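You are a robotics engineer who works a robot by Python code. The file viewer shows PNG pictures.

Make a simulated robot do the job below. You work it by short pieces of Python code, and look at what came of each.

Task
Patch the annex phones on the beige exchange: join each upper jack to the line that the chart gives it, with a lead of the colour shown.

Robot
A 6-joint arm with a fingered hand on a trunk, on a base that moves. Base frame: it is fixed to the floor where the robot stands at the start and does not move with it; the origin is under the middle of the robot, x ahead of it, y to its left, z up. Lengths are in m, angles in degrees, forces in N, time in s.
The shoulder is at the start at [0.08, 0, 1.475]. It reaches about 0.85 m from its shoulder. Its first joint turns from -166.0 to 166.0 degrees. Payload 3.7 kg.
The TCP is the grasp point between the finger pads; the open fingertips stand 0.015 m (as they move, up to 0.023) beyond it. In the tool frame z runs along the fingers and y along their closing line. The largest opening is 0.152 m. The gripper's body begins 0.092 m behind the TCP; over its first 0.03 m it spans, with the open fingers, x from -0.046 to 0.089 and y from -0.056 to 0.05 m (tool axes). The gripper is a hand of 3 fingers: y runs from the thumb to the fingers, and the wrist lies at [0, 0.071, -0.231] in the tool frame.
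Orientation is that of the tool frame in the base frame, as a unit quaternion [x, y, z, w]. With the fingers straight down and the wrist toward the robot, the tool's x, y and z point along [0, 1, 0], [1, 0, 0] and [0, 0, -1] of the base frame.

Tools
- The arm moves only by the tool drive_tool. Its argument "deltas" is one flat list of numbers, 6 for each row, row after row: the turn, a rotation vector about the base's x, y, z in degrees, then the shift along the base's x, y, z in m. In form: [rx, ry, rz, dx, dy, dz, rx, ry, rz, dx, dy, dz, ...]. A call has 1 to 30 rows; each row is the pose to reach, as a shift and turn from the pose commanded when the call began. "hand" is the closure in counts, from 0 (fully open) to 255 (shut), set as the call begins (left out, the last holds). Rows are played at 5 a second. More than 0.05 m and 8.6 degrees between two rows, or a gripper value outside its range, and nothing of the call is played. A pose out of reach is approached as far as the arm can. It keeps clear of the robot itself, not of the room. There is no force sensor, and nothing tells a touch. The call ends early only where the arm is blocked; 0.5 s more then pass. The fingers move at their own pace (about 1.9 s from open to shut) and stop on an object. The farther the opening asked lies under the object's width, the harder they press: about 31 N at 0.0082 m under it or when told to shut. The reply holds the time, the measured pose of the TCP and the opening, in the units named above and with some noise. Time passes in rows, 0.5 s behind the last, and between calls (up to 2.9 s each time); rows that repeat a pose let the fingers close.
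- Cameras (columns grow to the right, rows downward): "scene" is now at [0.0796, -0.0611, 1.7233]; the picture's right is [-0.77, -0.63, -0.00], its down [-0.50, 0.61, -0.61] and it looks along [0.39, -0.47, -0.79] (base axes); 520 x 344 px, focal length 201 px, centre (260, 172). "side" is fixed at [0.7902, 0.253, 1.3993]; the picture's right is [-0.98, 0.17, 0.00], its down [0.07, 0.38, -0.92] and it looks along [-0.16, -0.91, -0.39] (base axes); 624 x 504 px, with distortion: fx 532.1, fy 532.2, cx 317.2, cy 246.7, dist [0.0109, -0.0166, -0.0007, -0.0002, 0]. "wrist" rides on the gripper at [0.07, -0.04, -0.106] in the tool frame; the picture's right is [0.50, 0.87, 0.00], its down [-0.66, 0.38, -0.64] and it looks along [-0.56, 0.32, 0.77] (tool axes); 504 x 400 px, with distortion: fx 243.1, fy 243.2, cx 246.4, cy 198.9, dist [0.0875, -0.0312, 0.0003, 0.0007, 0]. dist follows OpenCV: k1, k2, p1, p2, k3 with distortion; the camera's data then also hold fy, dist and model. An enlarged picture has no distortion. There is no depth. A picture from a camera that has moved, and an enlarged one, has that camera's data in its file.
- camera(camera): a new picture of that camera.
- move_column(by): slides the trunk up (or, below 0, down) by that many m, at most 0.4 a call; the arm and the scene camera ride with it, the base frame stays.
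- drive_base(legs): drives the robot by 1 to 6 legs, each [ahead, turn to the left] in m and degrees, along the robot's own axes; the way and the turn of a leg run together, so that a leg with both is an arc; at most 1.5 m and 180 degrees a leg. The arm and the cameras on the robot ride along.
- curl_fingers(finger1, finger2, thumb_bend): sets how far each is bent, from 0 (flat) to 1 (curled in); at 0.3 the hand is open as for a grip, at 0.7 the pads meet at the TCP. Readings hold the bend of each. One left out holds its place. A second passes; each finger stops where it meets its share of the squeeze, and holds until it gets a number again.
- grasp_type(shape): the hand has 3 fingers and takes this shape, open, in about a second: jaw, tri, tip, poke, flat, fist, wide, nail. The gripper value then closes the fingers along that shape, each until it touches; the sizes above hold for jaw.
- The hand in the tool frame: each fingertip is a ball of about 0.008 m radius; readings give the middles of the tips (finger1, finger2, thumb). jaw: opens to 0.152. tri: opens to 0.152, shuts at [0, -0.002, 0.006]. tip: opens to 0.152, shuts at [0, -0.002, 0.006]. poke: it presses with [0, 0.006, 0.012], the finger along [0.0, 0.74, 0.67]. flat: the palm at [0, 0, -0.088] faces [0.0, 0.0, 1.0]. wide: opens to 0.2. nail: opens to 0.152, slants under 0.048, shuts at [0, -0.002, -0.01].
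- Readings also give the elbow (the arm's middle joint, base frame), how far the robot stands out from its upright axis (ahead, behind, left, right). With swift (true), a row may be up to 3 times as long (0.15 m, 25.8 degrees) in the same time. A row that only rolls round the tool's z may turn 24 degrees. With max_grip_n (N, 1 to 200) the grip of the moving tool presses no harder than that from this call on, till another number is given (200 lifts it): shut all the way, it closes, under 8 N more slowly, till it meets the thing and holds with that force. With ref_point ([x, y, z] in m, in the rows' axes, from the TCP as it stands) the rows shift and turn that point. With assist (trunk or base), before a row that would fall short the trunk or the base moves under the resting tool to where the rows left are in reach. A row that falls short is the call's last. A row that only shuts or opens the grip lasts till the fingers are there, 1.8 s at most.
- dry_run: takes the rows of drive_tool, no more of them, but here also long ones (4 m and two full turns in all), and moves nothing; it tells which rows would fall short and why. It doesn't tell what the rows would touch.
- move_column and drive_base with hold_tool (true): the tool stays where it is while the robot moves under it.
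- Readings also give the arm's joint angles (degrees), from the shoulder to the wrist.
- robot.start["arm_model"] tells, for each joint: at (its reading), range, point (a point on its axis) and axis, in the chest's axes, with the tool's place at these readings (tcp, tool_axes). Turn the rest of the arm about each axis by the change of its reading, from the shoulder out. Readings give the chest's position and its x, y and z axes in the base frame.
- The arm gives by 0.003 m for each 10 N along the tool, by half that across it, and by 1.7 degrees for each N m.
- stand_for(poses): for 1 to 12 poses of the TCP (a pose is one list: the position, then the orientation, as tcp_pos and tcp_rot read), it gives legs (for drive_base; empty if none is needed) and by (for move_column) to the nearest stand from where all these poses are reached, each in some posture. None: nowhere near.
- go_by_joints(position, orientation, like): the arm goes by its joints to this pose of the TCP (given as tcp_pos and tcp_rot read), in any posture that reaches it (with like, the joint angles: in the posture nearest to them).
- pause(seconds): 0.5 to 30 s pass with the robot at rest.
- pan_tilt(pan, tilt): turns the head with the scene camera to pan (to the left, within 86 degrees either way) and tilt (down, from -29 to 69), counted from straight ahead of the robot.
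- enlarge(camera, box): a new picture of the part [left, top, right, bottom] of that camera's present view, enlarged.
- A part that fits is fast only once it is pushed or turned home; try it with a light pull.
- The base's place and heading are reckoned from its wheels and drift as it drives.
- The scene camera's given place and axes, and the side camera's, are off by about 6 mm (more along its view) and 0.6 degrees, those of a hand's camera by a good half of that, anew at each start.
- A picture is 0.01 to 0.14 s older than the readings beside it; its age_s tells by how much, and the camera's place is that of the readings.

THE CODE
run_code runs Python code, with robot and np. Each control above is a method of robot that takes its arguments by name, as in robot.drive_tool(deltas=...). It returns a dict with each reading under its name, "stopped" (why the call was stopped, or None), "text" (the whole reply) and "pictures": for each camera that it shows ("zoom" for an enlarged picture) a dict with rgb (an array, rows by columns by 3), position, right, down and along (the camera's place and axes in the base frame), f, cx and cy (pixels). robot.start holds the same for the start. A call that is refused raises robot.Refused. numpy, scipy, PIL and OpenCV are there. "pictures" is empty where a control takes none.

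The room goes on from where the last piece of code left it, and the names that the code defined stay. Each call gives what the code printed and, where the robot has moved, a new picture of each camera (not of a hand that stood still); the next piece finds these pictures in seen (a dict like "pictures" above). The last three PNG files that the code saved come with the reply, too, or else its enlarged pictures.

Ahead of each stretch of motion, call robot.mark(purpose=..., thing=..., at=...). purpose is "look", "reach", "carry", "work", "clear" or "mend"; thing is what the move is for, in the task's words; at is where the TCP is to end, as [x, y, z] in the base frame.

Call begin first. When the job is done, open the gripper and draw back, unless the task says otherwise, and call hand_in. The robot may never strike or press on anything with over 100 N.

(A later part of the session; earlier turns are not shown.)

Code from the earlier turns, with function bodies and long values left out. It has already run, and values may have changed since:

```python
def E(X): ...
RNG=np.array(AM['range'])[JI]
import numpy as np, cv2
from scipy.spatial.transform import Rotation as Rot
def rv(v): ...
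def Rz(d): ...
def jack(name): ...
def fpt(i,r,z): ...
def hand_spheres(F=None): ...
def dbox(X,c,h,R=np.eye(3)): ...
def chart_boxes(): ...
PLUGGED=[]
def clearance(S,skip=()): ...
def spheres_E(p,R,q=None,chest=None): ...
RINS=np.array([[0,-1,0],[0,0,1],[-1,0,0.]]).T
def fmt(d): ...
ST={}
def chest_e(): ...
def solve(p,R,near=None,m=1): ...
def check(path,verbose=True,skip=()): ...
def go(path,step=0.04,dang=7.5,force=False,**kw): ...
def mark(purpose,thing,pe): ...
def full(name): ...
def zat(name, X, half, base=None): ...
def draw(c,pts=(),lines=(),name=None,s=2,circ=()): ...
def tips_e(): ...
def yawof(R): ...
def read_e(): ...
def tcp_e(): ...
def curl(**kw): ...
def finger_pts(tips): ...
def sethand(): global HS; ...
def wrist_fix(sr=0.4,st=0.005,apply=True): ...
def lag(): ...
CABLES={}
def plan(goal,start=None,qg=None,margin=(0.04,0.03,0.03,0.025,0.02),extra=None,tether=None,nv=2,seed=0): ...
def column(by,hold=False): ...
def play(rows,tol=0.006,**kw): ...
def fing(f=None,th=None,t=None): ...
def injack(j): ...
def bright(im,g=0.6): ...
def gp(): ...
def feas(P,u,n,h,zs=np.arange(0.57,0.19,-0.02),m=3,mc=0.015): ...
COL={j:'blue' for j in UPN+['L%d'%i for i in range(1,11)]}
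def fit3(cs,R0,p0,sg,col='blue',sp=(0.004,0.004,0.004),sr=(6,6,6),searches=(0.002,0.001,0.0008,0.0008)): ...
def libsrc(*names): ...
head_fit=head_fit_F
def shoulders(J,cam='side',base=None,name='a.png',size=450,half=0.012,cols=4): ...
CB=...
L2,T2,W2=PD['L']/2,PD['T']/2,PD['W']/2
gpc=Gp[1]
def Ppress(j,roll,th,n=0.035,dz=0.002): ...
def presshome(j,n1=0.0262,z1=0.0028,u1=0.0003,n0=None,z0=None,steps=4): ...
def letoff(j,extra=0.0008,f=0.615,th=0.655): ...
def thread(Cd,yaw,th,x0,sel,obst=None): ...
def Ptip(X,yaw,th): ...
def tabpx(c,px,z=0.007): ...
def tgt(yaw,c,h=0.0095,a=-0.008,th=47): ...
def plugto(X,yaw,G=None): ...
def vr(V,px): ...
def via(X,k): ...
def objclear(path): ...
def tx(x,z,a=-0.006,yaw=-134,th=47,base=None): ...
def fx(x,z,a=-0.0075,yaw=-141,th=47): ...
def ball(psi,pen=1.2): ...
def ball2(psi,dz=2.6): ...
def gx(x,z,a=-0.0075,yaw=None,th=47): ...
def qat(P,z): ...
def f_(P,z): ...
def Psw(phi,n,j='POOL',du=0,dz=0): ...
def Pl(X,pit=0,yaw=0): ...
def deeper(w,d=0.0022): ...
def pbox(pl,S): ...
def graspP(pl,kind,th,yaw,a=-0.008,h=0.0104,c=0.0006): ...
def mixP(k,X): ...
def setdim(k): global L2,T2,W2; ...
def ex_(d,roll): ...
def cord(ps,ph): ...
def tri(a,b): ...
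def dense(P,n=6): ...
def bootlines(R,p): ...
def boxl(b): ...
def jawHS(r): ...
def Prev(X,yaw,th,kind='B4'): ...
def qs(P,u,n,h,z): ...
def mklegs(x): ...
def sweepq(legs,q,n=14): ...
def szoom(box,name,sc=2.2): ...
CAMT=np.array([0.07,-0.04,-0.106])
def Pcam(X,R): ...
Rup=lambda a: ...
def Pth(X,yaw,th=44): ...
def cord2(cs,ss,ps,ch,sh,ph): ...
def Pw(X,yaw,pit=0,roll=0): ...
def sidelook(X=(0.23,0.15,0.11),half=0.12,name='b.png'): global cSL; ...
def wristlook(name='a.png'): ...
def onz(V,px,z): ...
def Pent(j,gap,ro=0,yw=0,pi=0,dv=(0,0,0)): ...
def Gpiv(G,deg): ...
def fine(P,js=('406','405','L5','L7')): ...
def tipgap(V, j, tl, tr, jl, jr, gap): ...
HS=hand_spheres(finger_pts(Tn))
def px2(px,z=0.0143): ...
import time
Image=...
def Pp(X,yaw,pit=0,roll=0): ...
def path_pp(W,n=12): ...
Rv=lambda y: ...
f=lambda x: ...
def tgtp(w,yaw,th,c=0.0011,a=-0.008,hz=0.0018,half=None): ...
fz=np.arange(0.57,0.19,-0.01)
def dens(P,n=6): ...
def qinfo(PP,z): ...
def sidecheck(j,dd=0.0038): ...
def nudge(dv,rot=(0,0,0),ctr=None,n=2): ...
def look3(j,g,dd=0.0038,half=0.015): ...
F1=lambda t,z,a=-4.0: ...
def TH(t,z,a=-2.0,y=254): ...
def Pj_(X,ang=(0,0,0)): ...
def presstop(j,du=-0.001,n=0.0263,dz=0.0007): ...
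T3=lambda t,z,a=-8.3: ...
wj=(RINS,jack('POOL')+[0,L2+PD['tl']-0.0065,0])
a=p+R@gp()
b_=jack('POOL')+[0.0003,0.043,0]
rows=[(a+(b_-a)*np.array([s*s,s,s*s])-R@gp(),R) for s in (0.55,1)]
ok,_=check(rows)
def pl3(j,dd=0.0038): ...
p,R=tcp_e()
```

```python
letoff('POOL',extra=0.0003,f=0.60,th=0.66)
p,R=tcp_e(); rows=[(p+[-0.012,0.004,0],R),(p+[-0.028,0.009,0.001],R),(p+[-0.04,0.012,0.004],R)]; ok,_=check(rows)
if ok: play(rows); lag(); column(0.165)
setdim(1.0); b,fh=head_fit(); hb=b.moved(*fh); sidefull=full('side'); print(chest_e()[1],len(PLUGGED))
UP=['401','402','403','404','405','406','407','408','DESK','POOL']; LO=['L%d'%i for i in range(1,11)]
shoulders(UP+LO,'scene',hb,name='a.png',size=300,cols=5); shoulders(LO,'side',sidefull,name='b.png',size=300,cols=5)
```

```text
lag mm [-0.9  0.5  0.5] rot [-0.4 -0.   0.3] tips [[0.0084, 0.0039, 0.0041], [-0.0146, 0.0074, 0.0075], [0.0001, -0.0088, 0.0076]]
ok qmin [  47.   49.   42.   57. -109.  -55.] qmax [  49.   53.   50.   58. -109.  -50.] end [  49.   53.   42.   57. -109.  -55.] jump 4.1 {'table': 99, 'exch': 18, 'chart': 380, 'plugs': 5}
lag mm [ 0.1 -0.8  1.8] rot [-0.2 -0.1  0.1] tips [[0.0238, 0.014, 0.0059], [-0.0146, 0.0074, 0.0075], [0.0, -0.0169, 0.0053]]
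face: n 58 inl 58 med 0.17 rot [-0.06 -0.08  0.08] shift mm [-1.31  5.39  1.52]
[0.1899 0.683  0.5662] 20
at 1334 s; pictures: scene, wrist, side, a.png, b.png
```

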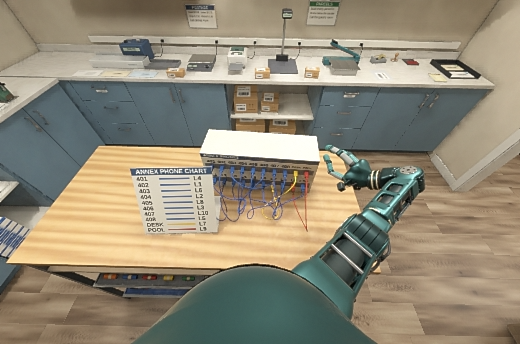

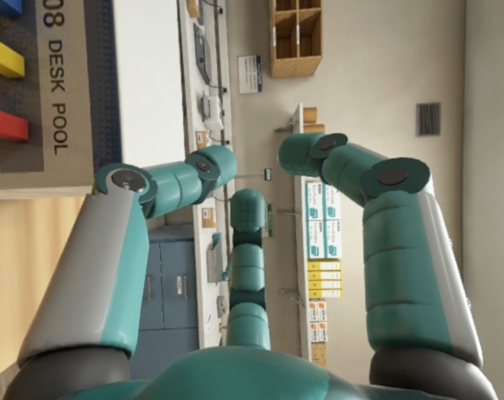

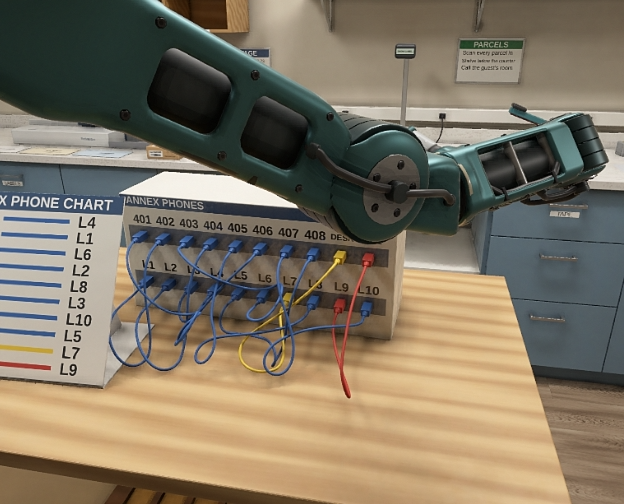

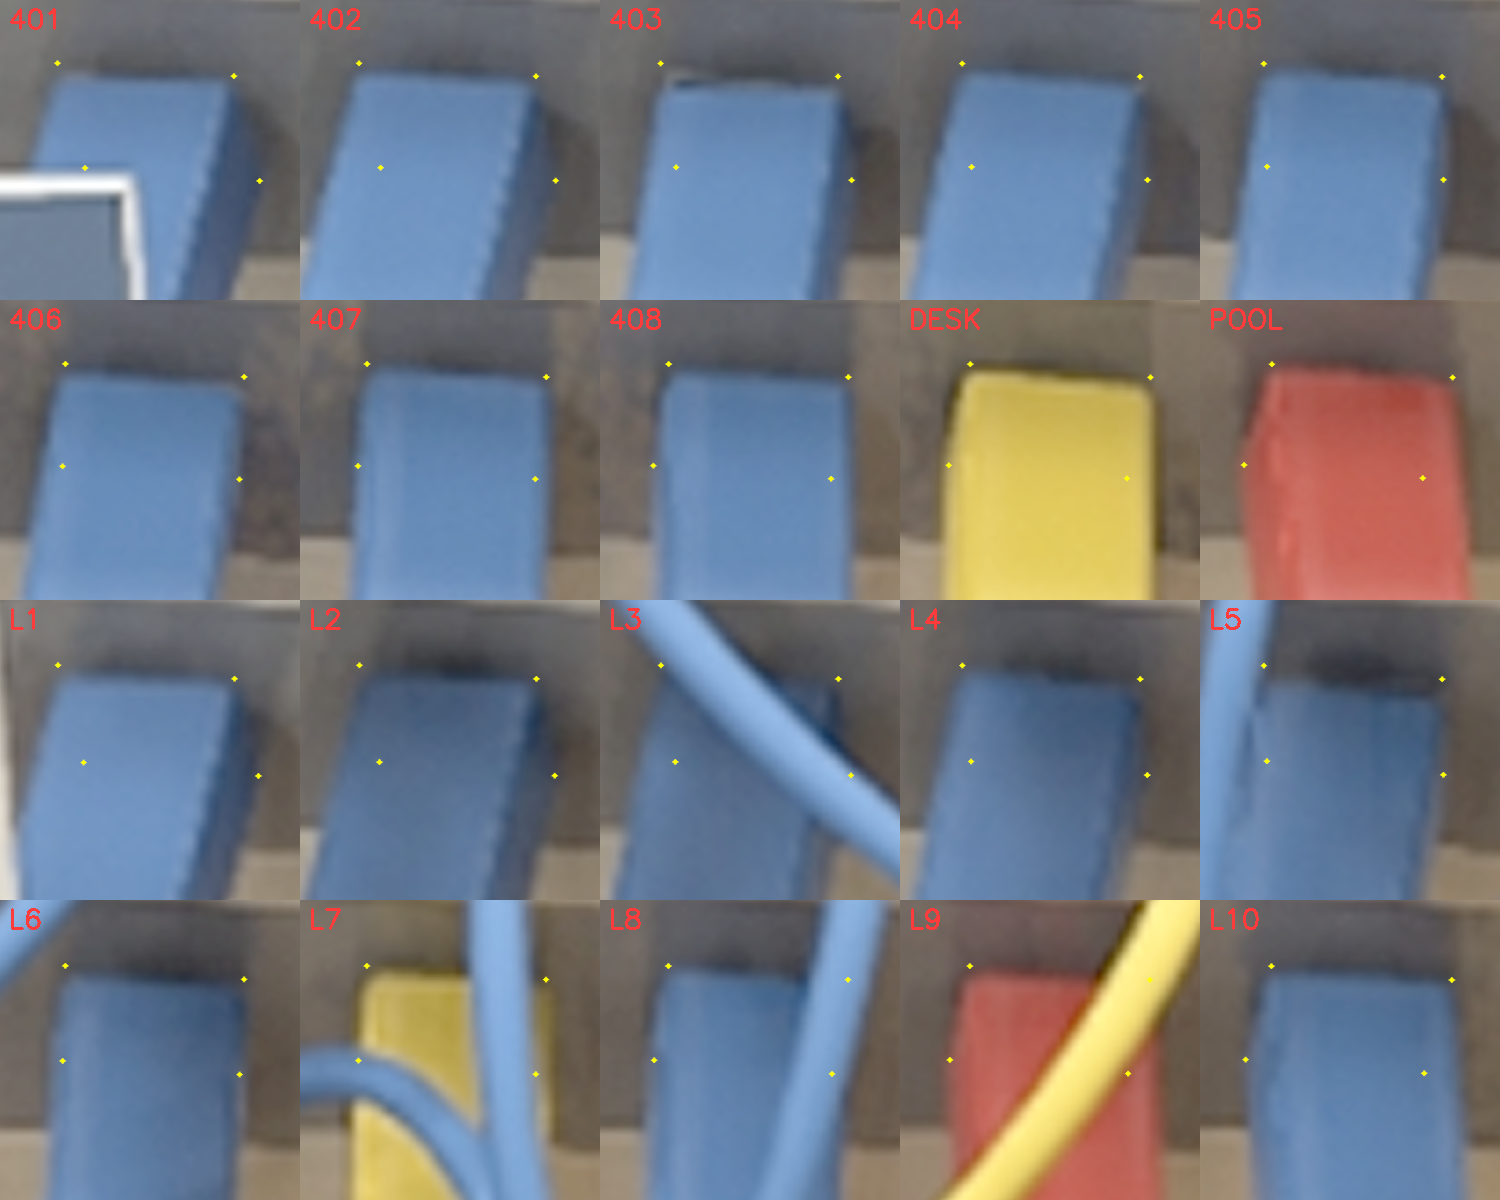

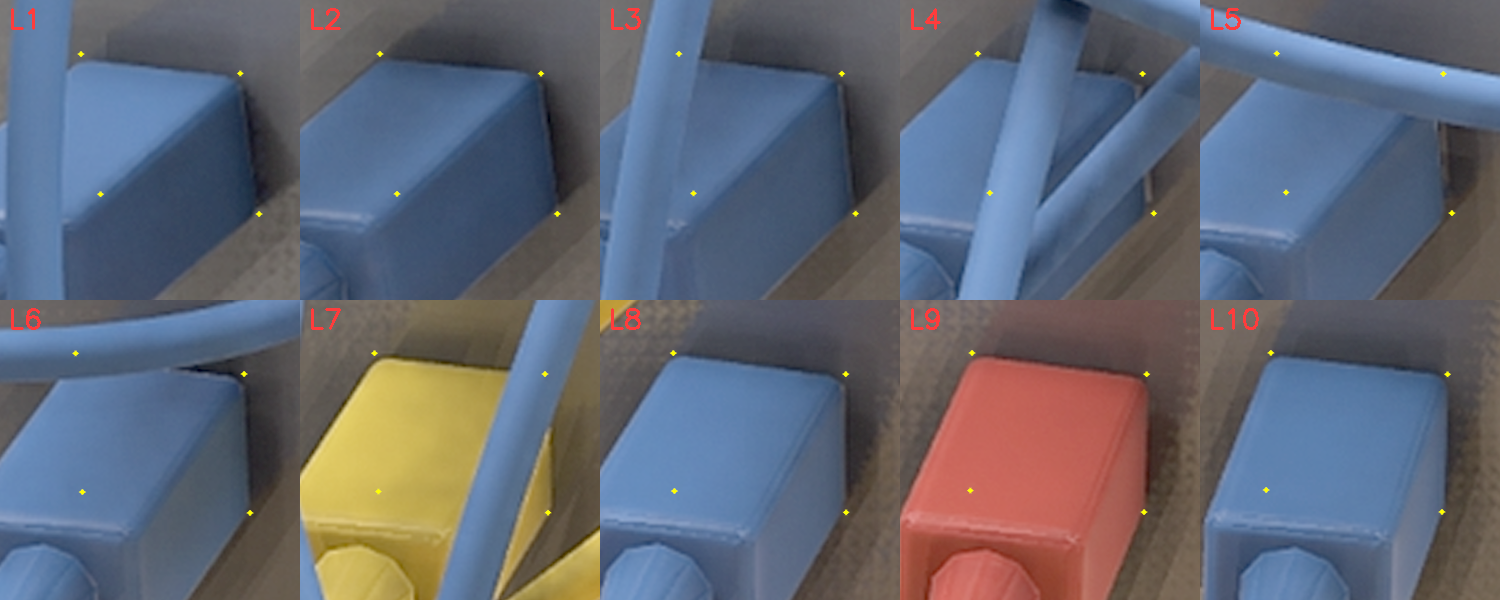

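```python
Xc=np.array([0.285,0.07,0.09]); cS=zat('side',Xc,0.105,sidefull); cH=zat('scene',Xc,0.115,b).moved(*fh)
Image.fromarray(bright(cS.rgb,0.7)).resize((1248,1008),Image.LANCZOS).save('a.png'); Image.fromarray(bright(cH.rgb,0.7)).resize((1560,1032),Image.LANCZOS).save('b.png')
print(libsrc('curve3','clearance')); print(gpc)
Rc,tc=chest_e(); hh=yawof(Rc)
for j in ('403','L5'):
    for ro in (0,15):
        P=Ppress(j,ro,48,n=0.035,dz=0); print(j,ro,feas(P,tc[0],tc[1],hh,fz),fmt(clearance(spheres_E(*P,solve(*P),chest_e()))),(P[0]+P[1]@np.array(CAMT)).round(3))
```

```text
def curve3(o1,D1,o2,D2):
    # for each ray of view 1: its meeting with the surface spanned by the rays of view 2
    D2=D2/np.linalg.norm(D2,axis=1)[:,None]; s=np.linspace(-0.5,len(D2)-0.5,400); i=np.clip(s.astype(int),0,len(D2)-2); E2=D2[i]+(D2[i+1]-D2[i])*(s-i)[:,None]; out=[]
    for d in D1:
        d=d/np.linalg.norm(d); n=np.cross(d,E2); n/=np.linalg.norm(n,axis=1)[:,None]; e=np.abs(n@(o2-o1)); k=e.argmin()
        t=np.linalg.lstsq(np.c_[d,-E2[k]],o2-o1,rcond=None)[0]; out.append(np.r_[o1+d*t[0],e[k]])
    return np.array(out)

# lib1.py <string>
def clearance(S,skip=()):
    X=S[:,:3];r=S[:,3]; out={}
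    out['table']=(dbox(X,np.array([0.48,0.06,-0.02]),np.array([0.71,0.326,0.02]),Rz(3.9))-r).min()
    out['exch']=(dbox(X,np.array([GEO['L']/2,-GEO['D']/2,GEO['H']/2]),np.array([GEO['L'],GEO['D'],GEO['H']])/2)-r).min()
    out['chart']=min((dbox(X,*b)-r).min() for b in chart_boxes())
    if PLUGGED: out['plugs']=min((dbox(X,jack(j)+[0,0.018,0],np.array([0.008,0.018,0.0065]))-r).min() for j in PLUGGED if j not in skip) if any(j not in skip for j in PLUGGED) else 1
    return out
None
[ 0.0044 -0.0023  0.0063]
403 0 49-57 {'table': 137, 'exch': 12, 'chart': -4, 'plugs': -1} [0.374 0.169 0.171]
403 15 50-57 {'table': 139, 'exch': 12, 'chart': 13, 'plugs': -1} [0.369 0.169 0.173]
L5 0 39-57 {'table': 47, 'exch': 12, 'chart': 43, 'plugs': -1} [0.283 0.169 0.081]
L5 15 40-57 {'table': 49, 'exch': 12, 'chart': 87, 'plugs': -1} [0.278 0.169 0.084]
at 1334 s; pictures: a.png, b.png
```

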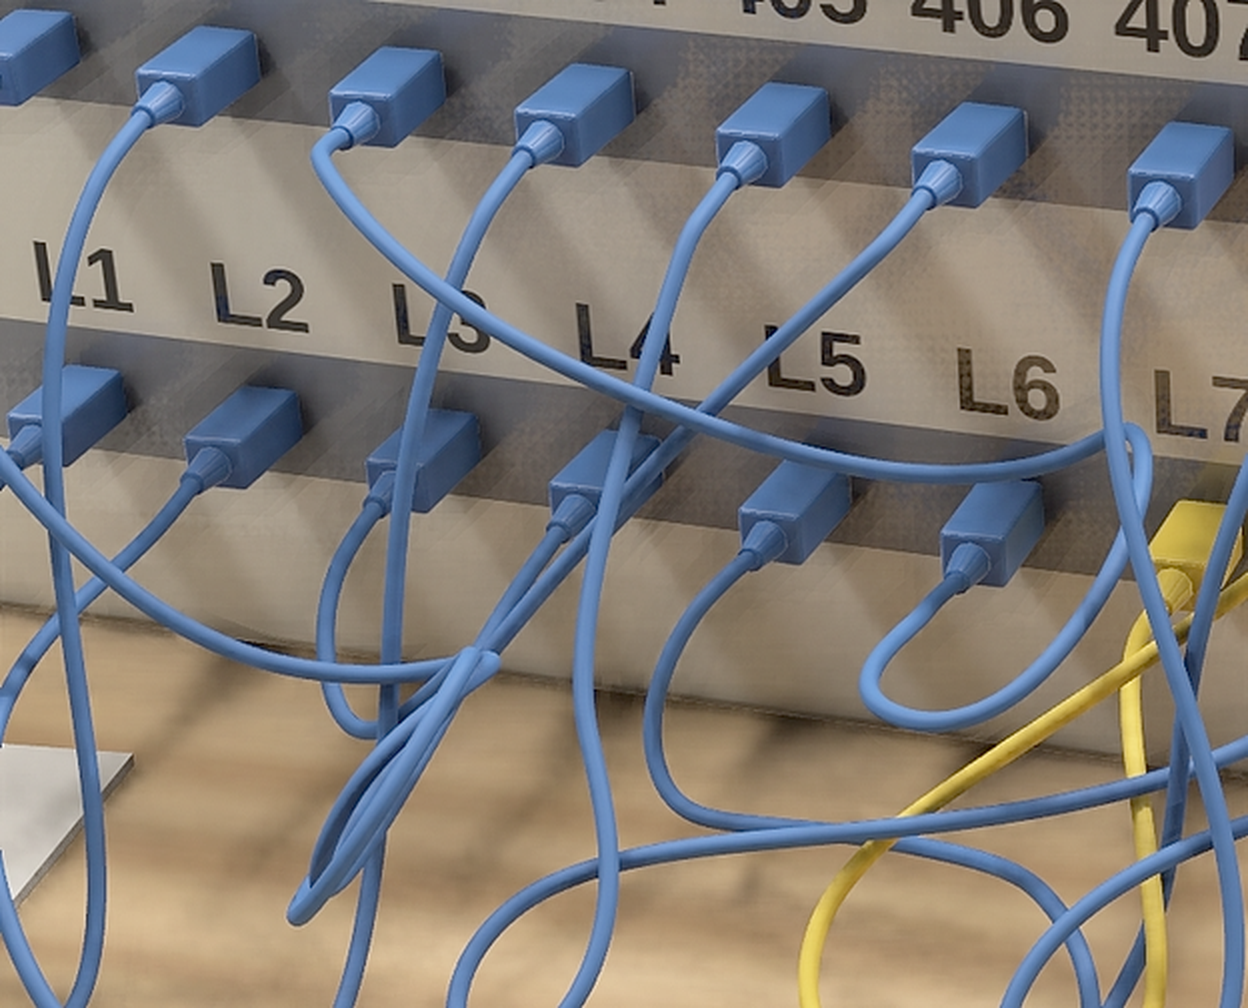

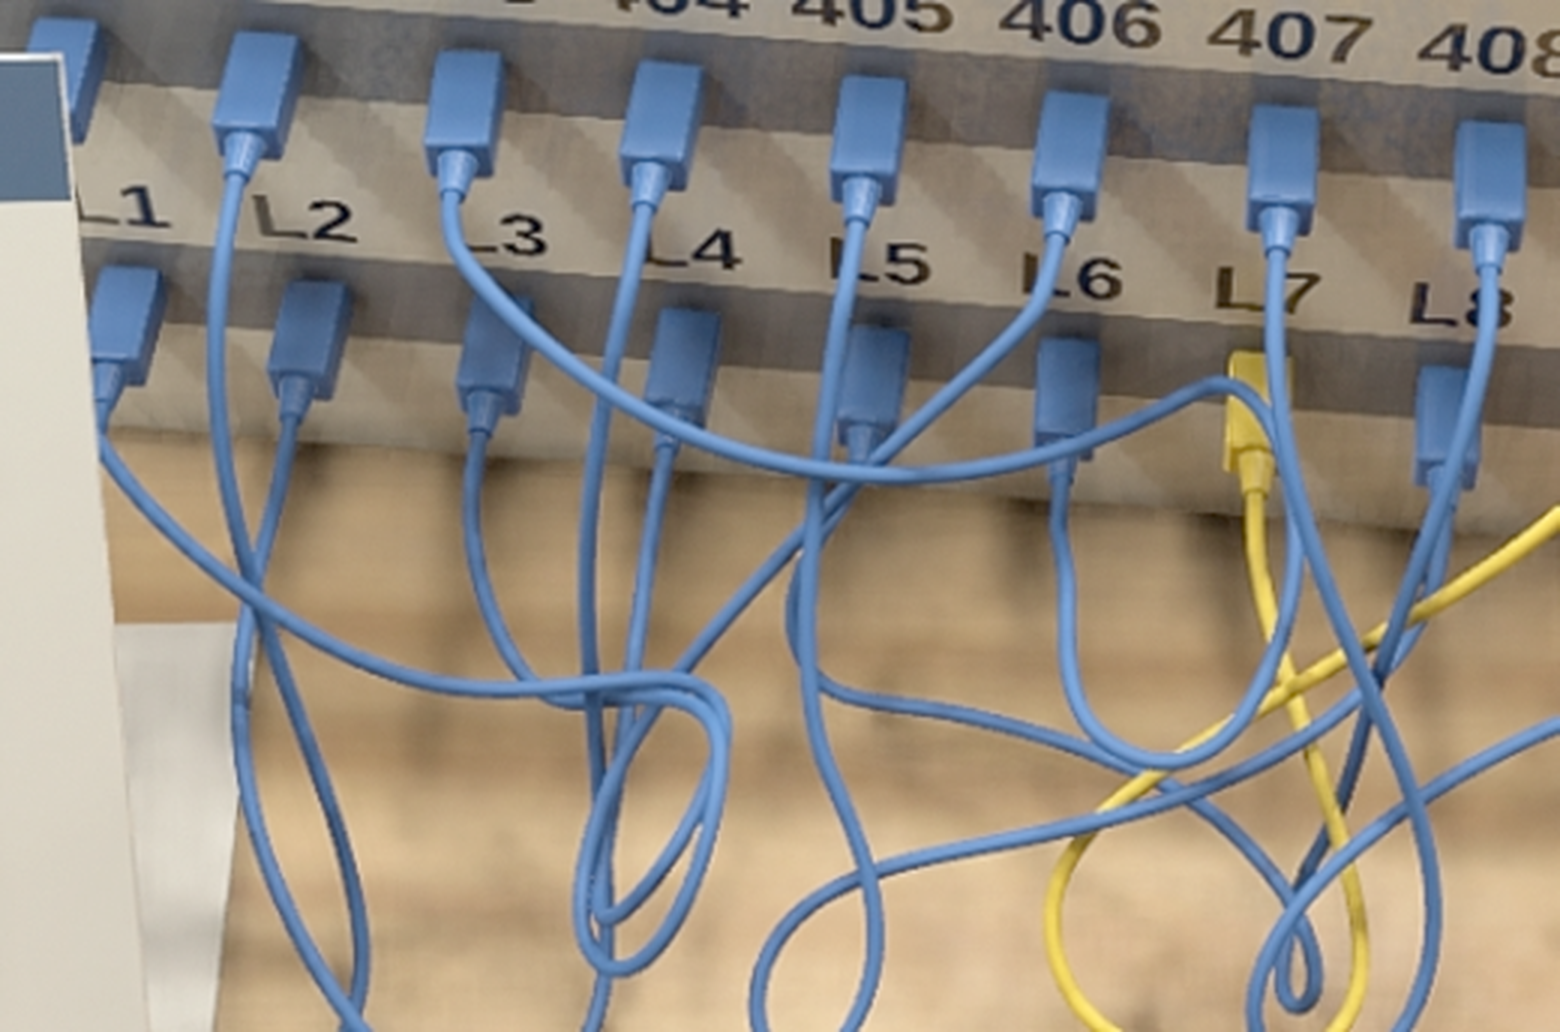

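```python
Cs={'C':([(333,140),(318,160),(360,225),(440,290),(520,342),(600,383),(700,420),(800,452),(900,472),(1000,472),(1080,452),(1125,432)],[(450,195),(455,245),(500,305),(570,365),(650,415),(740,455),(830,472),(920,476),(1010,465),(1100,435),(1170,403),(1220,385)]),
'C2':([(1143,460),(1135,520),(1090,610),(1020,690),(940,722)],[(1260,405),(1285,470),(1296,550),(1280,650),(1230,730),(1170,762),(1110,742)]),
'C3':([(885,712),(870,680),(900,635),(950,585)],[(1110,742),(1072,690),(1062,580),(1062,490)]),
'405':([(728,185),(690,240),(660,330),(630,420),(600,540),(585,650),(587,740),(608,830),(605,920),(575,1000)],[(856,222),(840,320),(822,440),(810,560),(808,660),(822,760),(862,860),(877,930),(860,1020)]),
'406':([(922,200),(880,250),(800,325),(710,405),(620,500),(540,600),(480,660),(400,730),(340,810),(315,880)],[(1056,235),(1035,310),(950,395),(870,465),(790,550),(700,650),(620,750),(585,850),(585,930)]),
'L5':([(745,560),(690,620),(655,700),(660,780),(710,818),(850,835),(980,865),(1060,920)],[(856,470),(825,520),(795,590),(800,660),(850,698),(1000,722),(1130,765),(1250,850)]),
'404':([(520,160),(470,240),(435,340),(408,480),(395,620),(380,800),(350,990)],[(645,205),(615,320),(592,480),(588,650),(598,800),(604,980)]),
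'L8':([(1240,748),(1050,805),(850,835),(650,852),(520,900),(460,990)],[(1400,660),(1300,740),(1150,805),(950,850),(820,890),(760,990)])}
C3={}
for k,(ps,ph) in Cs.items():
    Q=cord2(cS,2,ps,cH,3,ph); C3[k]=Q[:,:3]; print(k,(Q*1e3).round().astype(int).tolist())
for j in ('403','L5','406','L4','401','404','L6','407','POOL'):
    g=injack(j); c1=zat('side',g[1],0.03,sidefull); c2=zat('scene',g[1],0.03,b).moved(*fh); ST['usetip']=False
    try:
        sc,w_,of,cm,E_,med=fit3([c1,c2],g[0],g[1]+[0,0.0005,0],[0.0001,0.0002],COL[j],(0.002,0.0005,0.0005),(3,4,4),searches=(0.002,0.001,0.0008))
        fr=w_[1]+w_[0][:,0]*L2-jack(j); print(j,'front',(fr*1e3).round(2),'angles',Rot.from_matrix(RINS.T@w_[0]).as_rotvec(degrees=True).round(1),'score',round(sc),round(med,2))
    except Exception as e: print(j,'fail',e)
    ST['usetip']=True
shoulders(UP,'side',sidefull,name='a.png',size=300,cols=5)
```

```text
C [[327, 97, 178, 0], [357, 54, 153, 1], [342, 66, 145, 0], [316, 81, 140, 0], [297, 86, 133, 0], [281, 84, 124, 0], [262, 78, 116, 0], [245, 69, 106, 0], [228, 56, 97, 0], [211, 44, 93, 0], [196, 36, 96, 0], [186, 34, 101, 0]]
C2 [[177, 49, 103, 0], [171, 72, 102, 0], [172, 98, 95, 0], [181, 115, 85, 0], [194, 123, 81, 0]]
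C3 [[217, 97, 65, 0], [216, 106, 77, 0], [220, 79, 72, 0], [224, 43, 64, 0]]
405 [[271, 37, 150, 0], [272, 55, 145, 0], [274, 69, 130, 0], [275, 83, 117, 0], [275, 101, 98, 0], [273, 115, 81, 0], [268, 126, 67, 0], [263, 132, 51, 0], [256, 149, 42, 0], [258, 161, 31, 0]]
406 [[228, 38, 151, 0], [231, 54, 147, 0], [245, 64, 133, 0], [262, 74, 117, 0], [278, 84, 98, 0], [294, 92, 77, 0], [304, 101, 67, 0], [316, 115, 56, 0], [322, 132, 47, 0], [322, 144, 37, 0]]
L5 [[222, 146, 124, 0], [244, 126, 98, 0], [284, 64, 39, 0], [283, 67, 21, 0], [290, 30, -11, 0], [233, 81, 24, 0], [197, 101, 34, 0], [174, 117, 35, 0]]
404 [[318, 39, 151, 0], [321, 58, 141, 0], [323, 73, 124, 0], [326, 85, 97, 0], [327, 94, 69, 0], [325, 112, 36, 0], [321, 137, 7, 0]]
L8 [[147, 81, 58, 0], [179, 107, 55, 0], [215, 123, 52, 0], [251, 137, 51, 0], [273, 151, 45, 0], [282, 161, 29, 0]]
403 front [-0.75  1.87  0.42] angles [0.6 2.5 0.9] score 66 0.88
L5 front [-0.48  1.76  0.55] angles [-0.7 -2.4  1.8] score 50 1.14
406 front [0.29 1.51 0.06] angles [-0.8 -2.3 -0.5] score 69 0.86
L4 front [-0.28  0.76  0.64] angles [ 0.3 -2.5  2.1] score 69 0.82
401 front [-0.72  1.03  0.19] angles [1.7 0.9 0.8] score 58 0.56
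404 front [-0.22  1.14  0.27] angles [ 0.5 -1.8  1.1] score 67 0.88
L6 front [-0.38  1.24  0.52] angles [-3.3  0.5  0.7] score 76 0.76
407 front [-0.71  0.86  0.82] angles [ 0.  -0.8  1.3] score 75 0.92
POOL front [-0.24  0.73  0.68] angles [-0.1 -1.   1. ] score 76 0.9
at 1334 s; pictures: a.png
```

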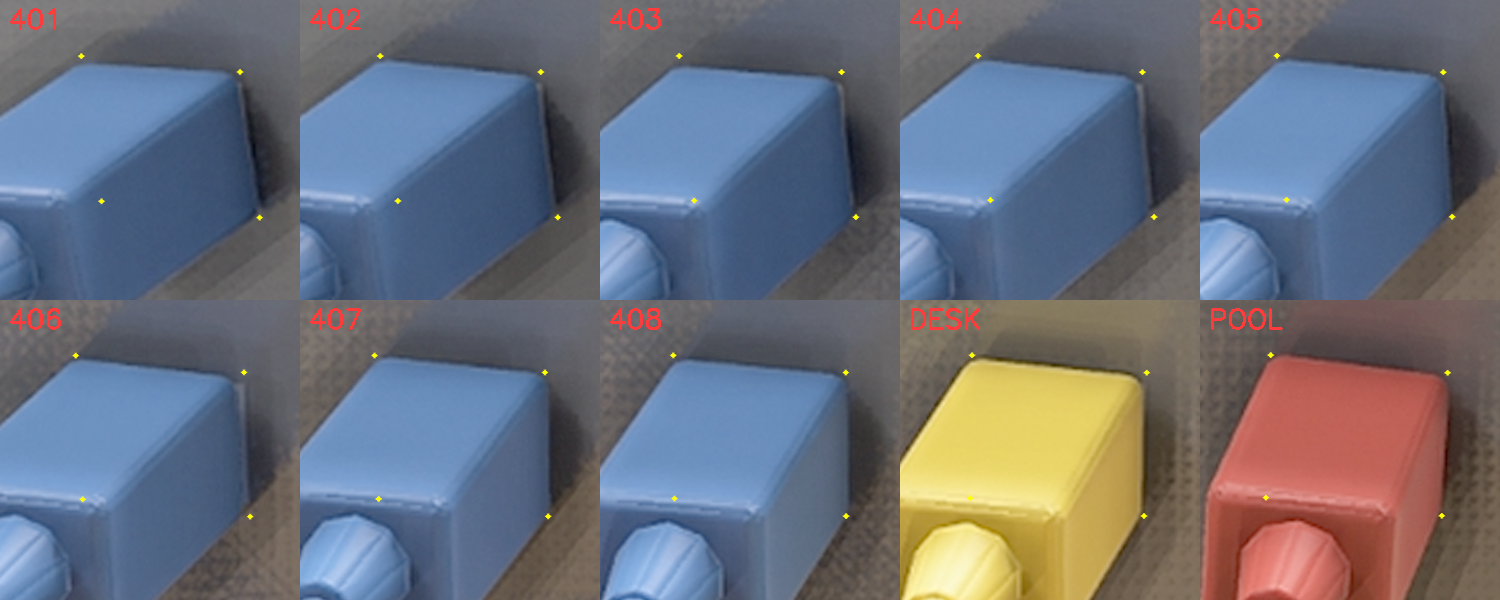

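```python
K={'C':[(0.362,0.04,0.152),(0.357,0.054,0.152),(0.342,0.066,0.145),(0.316,0.081,0.14),(0.297,0.086,0.133),(0.281,0.084,0.124),(0.262,0.078,0.116),(0.245,0.069,0.106),(0.228,0.056,0.097),(0.211,0.044,0.093),(0.196,0.036,0.096),(0.186,0.034,0.101)],
'C2':[(0.186,0.034,0.101),(0.177,0.049,0.103),(0.171,0.072,0.102),(0.172,0.098,0.095),(0.181,0.115,0.085),(0.194,0.123,0.081),(0.212,0.11,0.075),(0.22,0.079,0.068),(0.224,0.043,0.063)],
'405':C3['405'],'406':C3['406'],'404':C3['404'],'L8':C3['L8'],
'L4':[(0.317,0.04,0.0625),(0.319,0.08,0.058),(0.321,0.12,0.045),(0.318,0.14,0.035)],
'401':[(0.41,0.085,0.07),(0.36,0.11,0.065),(0.31,0.115,0.07),(0.30,0.13,0.06),(0.315,0.15,0.04)],
'H':CABLES['H'][::3],'Y':CABLES['Y'][::3]}
K={k:dens(v,4) for k,v in K.items()}
HSs=HS; HS=hand_spheres(finger_pts([[0.0077,0.0041,0.0045],[-0.0146,0.0074,0.0075],[0.0003,-0.0099,0.0068]])); HSb=HS
def beak(j,az,th,ro,n=0.036,off=0.004):
    R0=Ppress(j,0,th)[1]; Q=rv([0,np.radians(-ro),0]); R=Rz(az)@Q@R0; return (jack(j)+[0,n,0]+Q@[0,0,off]-R@gp(),R)
out=[]
for az in (-30,-20,-10,0,10,20,30):
  for th in (35,48,60,70,80):
    for ro in range(-180,180,20):
        P=beak('L5',az,th,ro); S=spheres_E(*P,None,chest_e()); c_=clearance(S,skip=('L5',))
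        if min(c_['table'],c_['exch'],c_['chart'],c_['plugs'])<0.004: continue
        pen={k:(np.linalg.norm(S[:,None,:3]-v[None],axis=2)-S[:,3:4]-0.0022).min() for k,v in K.items()}
        cost=sum(max(0,0.003-x)**2 for x in pen.values())
        out.append((cost,az,th,ro,pen,P))
out.sort(key=lambda x:x[0]); k=0
for cost,az,th,ro,pen,P in out[:60]:
    fe=feas(P,tc[0],tc[1],hh,fz[::2])
    if '.' in fe: continue
    print(round(1e3*cost**0.5),az,th,ro,fe,{a:round(1e3*x) for a,x in pen.items() if x<0.003}); k+=1
    if k>14: break
HS=HSs; print(RNG.tolist()); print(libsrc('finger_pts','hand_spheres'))
```

```text
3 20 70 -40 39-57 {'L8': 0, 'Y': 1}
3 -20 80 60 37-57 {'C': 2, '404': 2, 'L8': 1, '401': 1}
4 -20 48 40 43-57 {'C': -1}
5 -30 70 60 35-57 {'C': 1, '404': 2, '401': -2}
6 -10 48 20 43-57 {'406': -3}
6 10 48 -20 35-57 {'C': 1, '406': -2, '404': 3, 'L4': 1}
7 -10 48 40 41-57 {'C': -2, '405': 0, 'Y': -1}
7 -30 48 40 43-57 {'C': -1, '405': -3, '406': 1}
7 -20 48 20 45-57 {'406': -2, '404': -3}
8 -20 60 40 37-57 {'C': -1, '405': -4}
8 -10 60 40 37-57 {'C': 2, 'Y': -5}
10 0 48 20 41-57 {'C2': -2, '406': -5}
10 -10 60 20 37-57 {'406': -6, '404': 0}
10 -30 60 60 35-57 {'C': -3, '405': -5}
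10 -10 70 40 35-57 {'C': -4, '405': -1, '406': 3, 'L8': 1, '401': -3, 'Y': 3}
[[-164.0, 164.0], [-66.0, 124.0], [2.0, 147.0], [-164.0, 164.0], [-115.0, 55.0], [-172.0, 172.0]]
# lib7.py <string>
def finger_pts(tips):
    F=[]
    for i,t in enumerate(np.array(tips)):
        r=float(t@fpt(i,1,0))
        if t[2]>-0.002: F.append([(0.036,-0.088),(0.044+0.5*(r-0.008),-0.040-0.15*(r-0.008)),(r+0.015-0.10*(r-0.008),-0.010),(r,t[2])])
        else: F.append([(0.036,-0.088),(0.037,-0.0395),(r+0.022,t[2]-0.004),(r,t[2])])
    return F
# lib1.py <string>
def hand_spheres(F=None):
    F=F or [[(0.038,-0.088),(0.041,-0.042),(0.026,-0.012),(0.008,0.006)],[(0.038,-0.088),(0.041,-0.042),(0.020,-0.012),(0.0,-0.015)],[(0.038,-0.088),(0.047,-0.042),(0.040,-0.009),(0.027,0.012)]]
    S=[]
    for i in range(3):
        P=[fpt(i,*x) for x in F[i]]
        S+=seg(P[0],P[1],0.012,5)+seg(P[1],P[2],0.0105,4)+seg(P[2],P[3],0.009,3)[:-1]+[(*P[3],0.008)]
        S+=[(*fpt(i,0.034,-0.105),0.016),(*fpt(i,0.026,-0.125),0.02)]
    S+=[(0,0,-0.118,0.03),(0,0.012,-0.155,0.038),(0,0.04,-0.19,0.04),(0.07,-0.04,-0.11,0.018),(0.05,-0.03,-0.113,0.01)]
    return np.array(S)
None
at 1334 s; pictures: none, as the robot has not moved
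```

```python
from scipy.spatial import cKDTree
KA=np.concatenate([dens(v,2) for v in K.values()]); lab=np.concatenate([[k]*len(dens(v,2)) for k,v in K.items()])
PLp=np.concatenate([[jack(j)+[0,n_,0] for n_ in (0.006,0.014,0.022)] for j in PLUGGED if j!='L5']); 
tree=cKDTree(KA); tp=cKDTree(PLp)
def f2tip(r): return fpt(1,r,0.007 if r<0.085 else -0.002)
HSf={r:hand_spheres(finger_pts([[0.0077,0.0041,0.0045],f2tip(r),[0.0003,-0.0099,0.0068]])) for r in (0.0164,0.03,0.045,0.06,0.08)}
ss=np.linspace(0,0.13,27)
def sweepcost(x,r,detail=False):
    az,th,ro,aa,ae=x; p,R=beak('L5',az,th,ro); H=HSf[r]; X=H[:,:3]@R.T+p; rad=H[:,3]
    d=np.array([np.sin(np.radians(aa))*np.cos(np.radians(ae)),np.cos(np.radians(aa))*np.cos(np.radians(ae)),np.sin(np.radians(ae))])
    hard=min((X[:,2]-rad).min(),(X[:,1]-rad).min()-0.006,(tp.query(X)[0]-rad-0.009).min(),min((dbox(X,*b_)-rad).min() for b_ in CB))
    XX=(X[None]+ss[:,None,None]*d).reshape(-1,3); dd,ii=tree.query(XX); dd=dd-np.tile(rad,len(ss))-0.0022
    hard=min(hard,(tp.query(XX)[0]-np.tile(rad,len(ss))-0.009).min())
    pen={k:dd[lab[ii]==k].min() for k in set(lab[ii][dd<0.003])}
    c=sum((0.003-v)**2 for v in pen.values())**0.5+5*max(0,0.004-hard)
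    return (c,pen,hard) if detail else c
CB=chart_boxes(); rng=np.random.default_rng(0); res=[]; t0=time.time()
while time.time()-t0<40:
    x=np.array([rng.uniform(-40,40),rng.uniform(30,88),rng.uniform(-180,180),rng.uniform(-55,55),rng.uniform(0,70)]); r=list(HSf)[rng.integers(5)]
    res.append((sweepcost(x,r),x,r))
res.sort(key=lambda z:z[0]); print(len(res)); fin=[]
for c,x,r in res[:25]:
    for it in range(150):
        y=x+rng.normal(size=5)*[3,3,5,5,5]*(1 if it<80 else 0.4); y[1]=np.clip(y[1],30,88); y[4]=max(y[4],0); c2=sweepcost(y,r)
        if c2<c: c,x=c2,y
    fin.append((c,x,r))
fin.sort(key=lambda z:z[0])
for c,x,r in fin[:14]:
    c,pen,hard=sweepcost(x,r,True); print(round(c*1e3,1),x.round(),r,feas(beak('L5',*x[:3]),tc[0],tc[1],hh,fz[::2]),'hard',round(hard*1e3),{str(a):round(1e3*v) for a,v in pen.items()})
```

```text
6323
8.5 [ 11.  75. -52.   0.  15.] 0.08 43-53 hard 11 {'405': -4, 'L8': -1, 'C': 1}
9.4 [ 0. 62. 10.  6. 40.] 0.03 35-57 hard 5 {'406': -3, '405': -4, '404': 2, 'C2': 2}
10.3 [ 6. 60. -9.  6. 39.] 0.03 35-57 hard 4 {'406': -5, '405': -3, '401': 2}
10.7 [-1. 62. 15.  7. 40.] 0.0164 35-57 hard 12 {'406': -5, '405': -4, '404': 2}
11.4 [-21.  73.  54.  21.  25.] 0.06 35-57 hard 22 {'405': -1, 'C': -1, '406': -3, '401': 1, 'L8': 0, '404': -3}
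11.4 [-13.  68.  44.   9.  39.] 0.045 35-57 hard 11 {'406': -4, '405': -5, '401': 1, 'C': 1}
11.4 [-31.  66.  67.  12.   7.] 0.03 35-57 hard 6 {'405': 3, 'C': 1, '406': -8, '401': 2, 'L8': 2, 'Y': 2}
11.5 [-27.  66.  53.  19.  30.] 0.06 35-57 hard 21 {'405': -2, 'C': -2, '406': -4, '401': 3, '404': -3}
11.8 [-44.  50.  67.  15.  20.] 0.06 35-57 hard 15 {'406': -7, '405': 1, '401': -2, 'C': 0}
11.8 [ 16.  73. -41.   0.  10.] 0.045 41-57 hard 11 {'405': -3, 'C': 1, '401': 2, 'L8': -1, 'Y': -1, '404': -5}
11.8 [-15.  67.  43.   8.  39.] 0.08 35-57 hard 4 {'405': -6, 'C': 1, '406': -5, '401': 3, '404': 2}
12.5 [-28.  70.  68.  15.  19.] 0.045 37-57 hard 10 {'406': -7, '401': -3, '405': 1, 'C': 0}
13.7 [ 7. 45. 16.  4. 40.] 0.0164 41-57 hard 5 {'406': -5, '405': -6, 'C2': -4}
13.8 [-14.  88.  65.  15.   3.] 0.045 37-57 hard 13 {'C': -1, '406': -8, '401': -1, 'L8': 2, 'Y': -2, '404': 0}
at 1334 s; pictures: none, as the robot has not moved
```

```python
def HSo(r,r1=0.0275): return hand_spheres(finger_pts([fpt(0,r1,0.006),f2tip(r),[0,-0.0155,0.006]]))
def sweep2(x,r,detail=False):
    az,th,ro,aa,ae=x; p,R=beak('L5',az,th,ro,n=0.039,off=0.0); H=HSo(r); X=H[:,:3]@R.T+p; rad=H[:,3]
    d=np.array([np.sin(np.radians(aa))*np.cos(np.radians(ae)),np.cos(np.radians(aa))*np.cos(np.radians(ae)),np.sin(np.radians(ae))])
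    XX=(X[None]+np.linspace(0,0.12,41)[:,None,None]*d).reshape(-1,3); RR=np.tile(rad,41)
    hard=min((X[:,2]-rad).min(),(X[:,1]-rad).min()-0.005,(tp.query(XX)[0]-RR-0.009).min(),min((dbox(XX[::7],*b_)-RR[::7]).min() for b_ in CB))
    pen={k:(TR[k].query(XX)[0]-RR-0.0022).min() for k in TR}
    c=sum(max(0,0.005-v)**2 for v in pen.values())**0.5+5*max(0,0.004-hard)
    return (c,pen,hard,d) if detail else c
TR={k:cKDTree(dens(v,2)) for k,v in K.items() if k in('C','C2','405','406','404','401','L4','L8')}
fin=[]
for r in (0.025,0.033,0.042):
    for x0 in ([0,62,10,6,40],[-10,65,35,8,39],[6,60,-9,6,39]):
        x=np.array(x0,float); c=sweep2(x,r)
        for it in range(110):
            y=x+rng.normal(size=5)*[3,3,5,3,3]*(1 if it<60 else 0.4); c2=sweep2(y,r)
            if c2<c: c,x=c2,y
        fin.append((c,x,r))
fin.sort(key=lambda z:z[0])
for c,x,r in fin:
    c,pen,hard,d=sweep2(x,r,True); P=beak('L5',*x[:3],n=0.039,off=0); print(round(c*1e3,1),x.round(),r,feas(P,tc[0],tc[1],hh,fz[::2]),feas((P[0]+0.12*d,P[1]),tc[0],tc[1],hh,fz[::2]),'hard',round(hard*1e3),{a:round(1e3*v) for a,v in pen.items() if v<0.008})
```

```text
3.6 [-15.  51.  47.  -2.  37.] 0.042 39-57 51-57 hard 5 {'C': 4, '405': 3, '406': 5, '404': 3, 'L8': 3}
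5.4 [-8. 54. 44. -5. 38.] 0.033 37-57 49-57 hard 7 {'C': 2, '405': 3, '406': 2, '404': 5, 'L8': 4}
8.7 [-8. 50. 45. -8. 41.] 0.025 39-57 51-57 hard 9 {'C': -1, 'C2': 7, '405': 1, '406': 0, 'L8': 7}
12.1 [ 5. 64. 13. -3. 40.] 0.042 35-57 45-57 hard 4 {'C2': 0, '405': 4, '406': -1, '404': -3, 'L8': 4, 'L4': 0, '401': 3}
12.3 [ 6. 65. 13. -3. 40.] 0.042 35-57 43-57 hard 4 {'C2': -1, '405': 4, '406': -2, '404': -1, 'L8': 4, 'L4': 1, '401': 2}
12.5 [ 1. 56. 14. -5. 43.] 0.033 37-57 49-57 hard 4 {'C': 7, 'C2': -1, '405': 5, '406': 0, '404': -4, 'L4': 1}
13.0 [ 2. 54. 14. -1. 43.] 0.025 37-57 51-57 hard 8 {'C': 7, 'C2': -2, '405': 1, '406': 0, '404': -3, 'L4': 2}
13.4 [ 4. 58. 13. -5. 44.] 0.025 35-57 49-57 hard 9 {'C': 6, 'C2': -3, '405': 3, '406': -2, '404': -2, 'L4': 1}
19.2 [  8.  54. -10.   8.  43.] 0.033 35-57 43-57 hard 4 {'C': 2, 'C2': 2, '405': -2, '406': -5, '404': -2, 'L4': -3, '401': -5}
at 1334 s; pictures: none, as the robot has not moved
```

```python
c,xL,rL=fin[0]; c,pen,hard,dL=sweep2(xL,rL,True); PL=beak('L5',*xL[:3],n=0.039,off=0)
for k in ('B','G','F','E'): CABLES.pop(k,None)
for k,v in K.items(): CABLES['k'+k]=v
CABLES['R']=dens([[0.088,0.04,0.0625],[0.08,0.1,0.045],[0.05,0.2,0.03],[0.05,0.15,0.09],[0.045,0.09,0.135],[0.042,0.04,0.152]])
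CABLES['402']=dens([[0.408,0.04,0.152],[0.41,0.07,0.135],[0.405,0.1,0.08],[0.38,0.13,0.03]])
ST['what']='blue lead 408-L5'
Ps=(PL[0]+0.11*dL,PL[1]); HSs=HS; HS=HSo(rL); path=plan(Ps,margin=(0.04,0.03,0.03,0.03,0.025)); ok,_=check(path); HS=HSs
if ok:
    mark('mend',ST['what']+': press its plug home again in L5',PL[0]); curl(finger1=0.607,finger2=0.535,thumb_bend=0.665); sethand(); go(path,step=0.035); lag(); wrist_fix(sr=0.5,st=0.005)
    def cordlook(name='a.png'):
        cw=full('wrist'); L=[(v[i],v[i+1]) for k,v in K.items() for i in range(0,len(v)-1) if k in('C','C2','405','406','404') and min(cw.depth(v[i:i+2]))>0.02]
        T=tips_e(); L+=[(t,t+(PL[0]-tcp_e()[0])) for t in T]
        Image.fromarray(bright(draw(cw,lines=L,s=3),0.8)).save(name)
    cordlook()
```

```text
plan len 0.34 clear(table,exch,chart,plugs,cables) [100.  30.  94.  33.  25.] mid [127.  30. 146.  33.  25.] tcp lo [-0.01  0.05  0.13] hi [0.26 0.13 0.32]
ok qmin [  -2.    4.   44.   -3. -113.  -54.] qmax [ 49.  53. 111.  57. -94.  -9.] end [ -2.   4. 111.  -3. -94.  -9.] jump 1.7 {'table': 100, 'exch': 30, 'chart': 94, 'plugs': 33}
ok qmin [  -2.    4.   44.   -3. -113.  -54.] qmax [ 49.  53. 111.  57. -94.  -9.] end [ -2.   4. 111.  -3. -94.  -9.] jump 2.0 {'table': 100, 'exch': 32, 'chart': 94, 'plugs': 34}
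lag mm [ 0.6  1.3 -0.9] rot [-0.3 -0.1  0.1] tips [[0.0238, 0.014, 0.0059], [-0.0353, 0.0206, 0.0056], [0.0, -0.0169, 0.0053]]
face: n 14 inl 14 med 0.18 rot [-0.17 -0.15 -0.06] shift mm [-0.43  0.74 -0.91]
at 1337 s; pictures: scene, wrist, side, a.png
```

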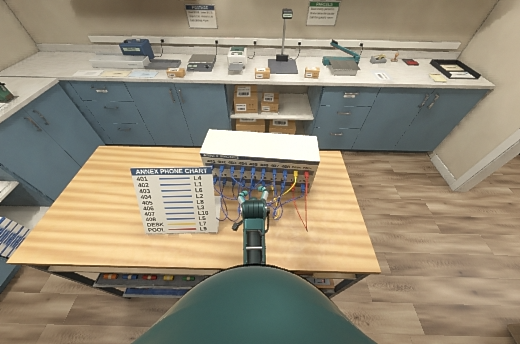

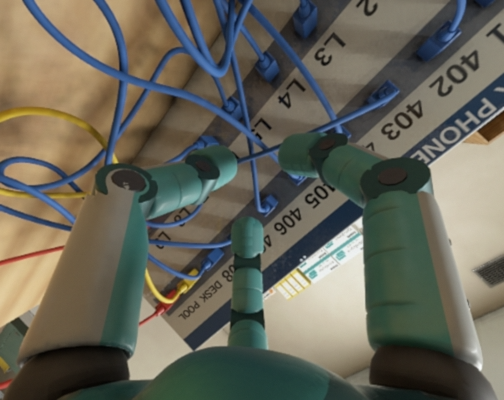

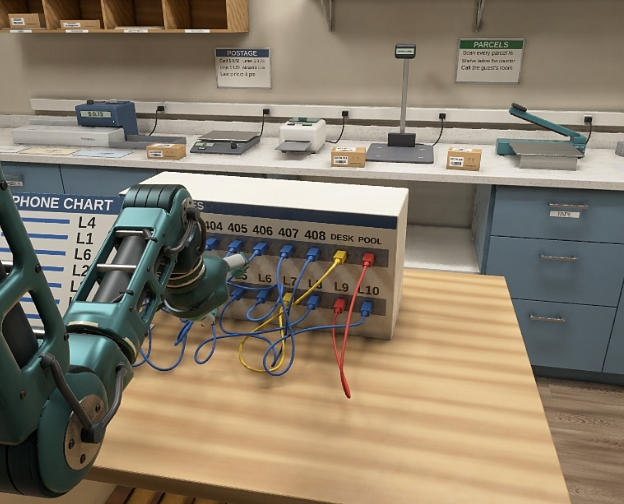

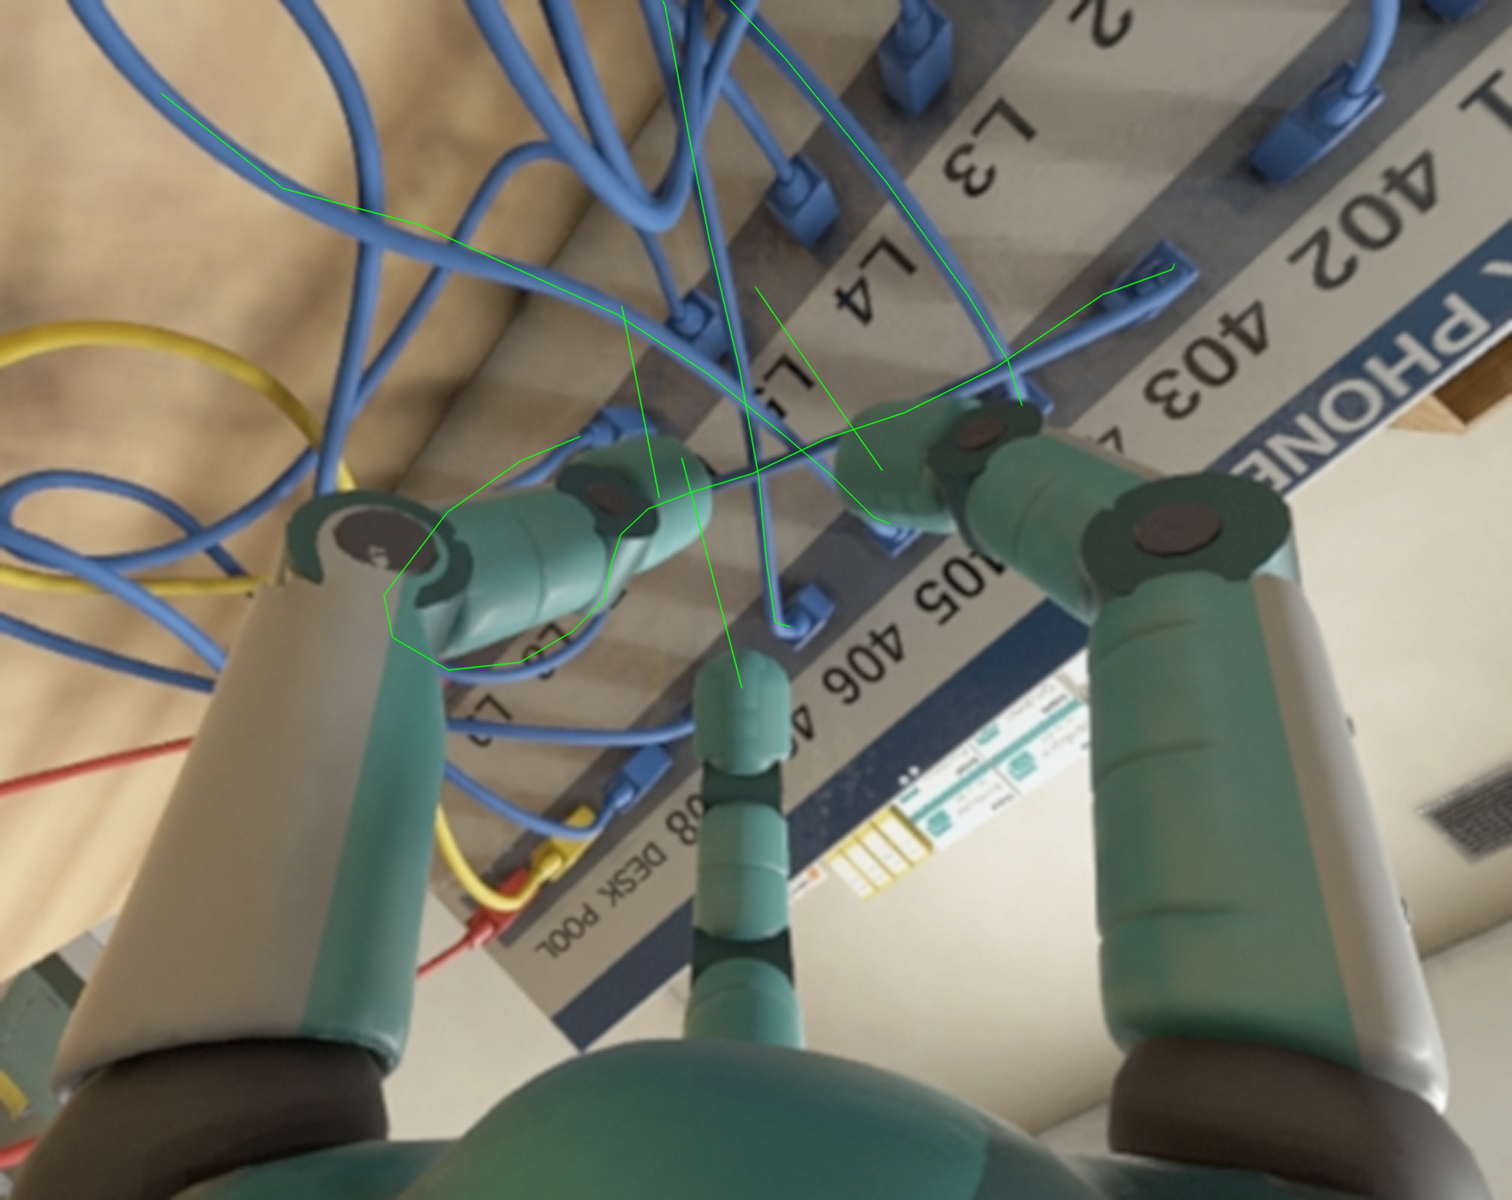

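```python
c,pen,hard,_=sweep2(xL,0.041,True); rows=[(PL[0]+s*dL,PL[1]) for s in (0.098,0.083,0.068,0.055,0.042,0.03,0.022)]
ok,_=check(rows)
if ok: play(rows); lag(); wrist_fix(sr=0.3,st=0.003); cordlook(); sidelook((0.27,0.08,0.09),0.1)
```

```text
ok qmin [ -2.   5.  86.  -2. -92. -10.] qmax [ -1.  14. 108.  -2. -79.  -9.] end [ -1.  14.  86.  -2. -79. -10.] jump 4.1 {'table': 47, 'exch': 30, 'chart': 83, 'plugs': 19}
lag mm [0.1 1.2 1.8] rot [0.2 0.4 0. ] tips [[0.0238, 0.014, 0.0059], [-0.0353, 0.0206, 0.0056], [0.0, -0.0169, 0.0053]]
face: n 9 inl 9 med 0.12 rot [ 0.17  0.28 -0.03] shift mm [1.15 0.52 0.86]
at 1339 s; pictures: scene, wrist, side, a.png, b.png
```

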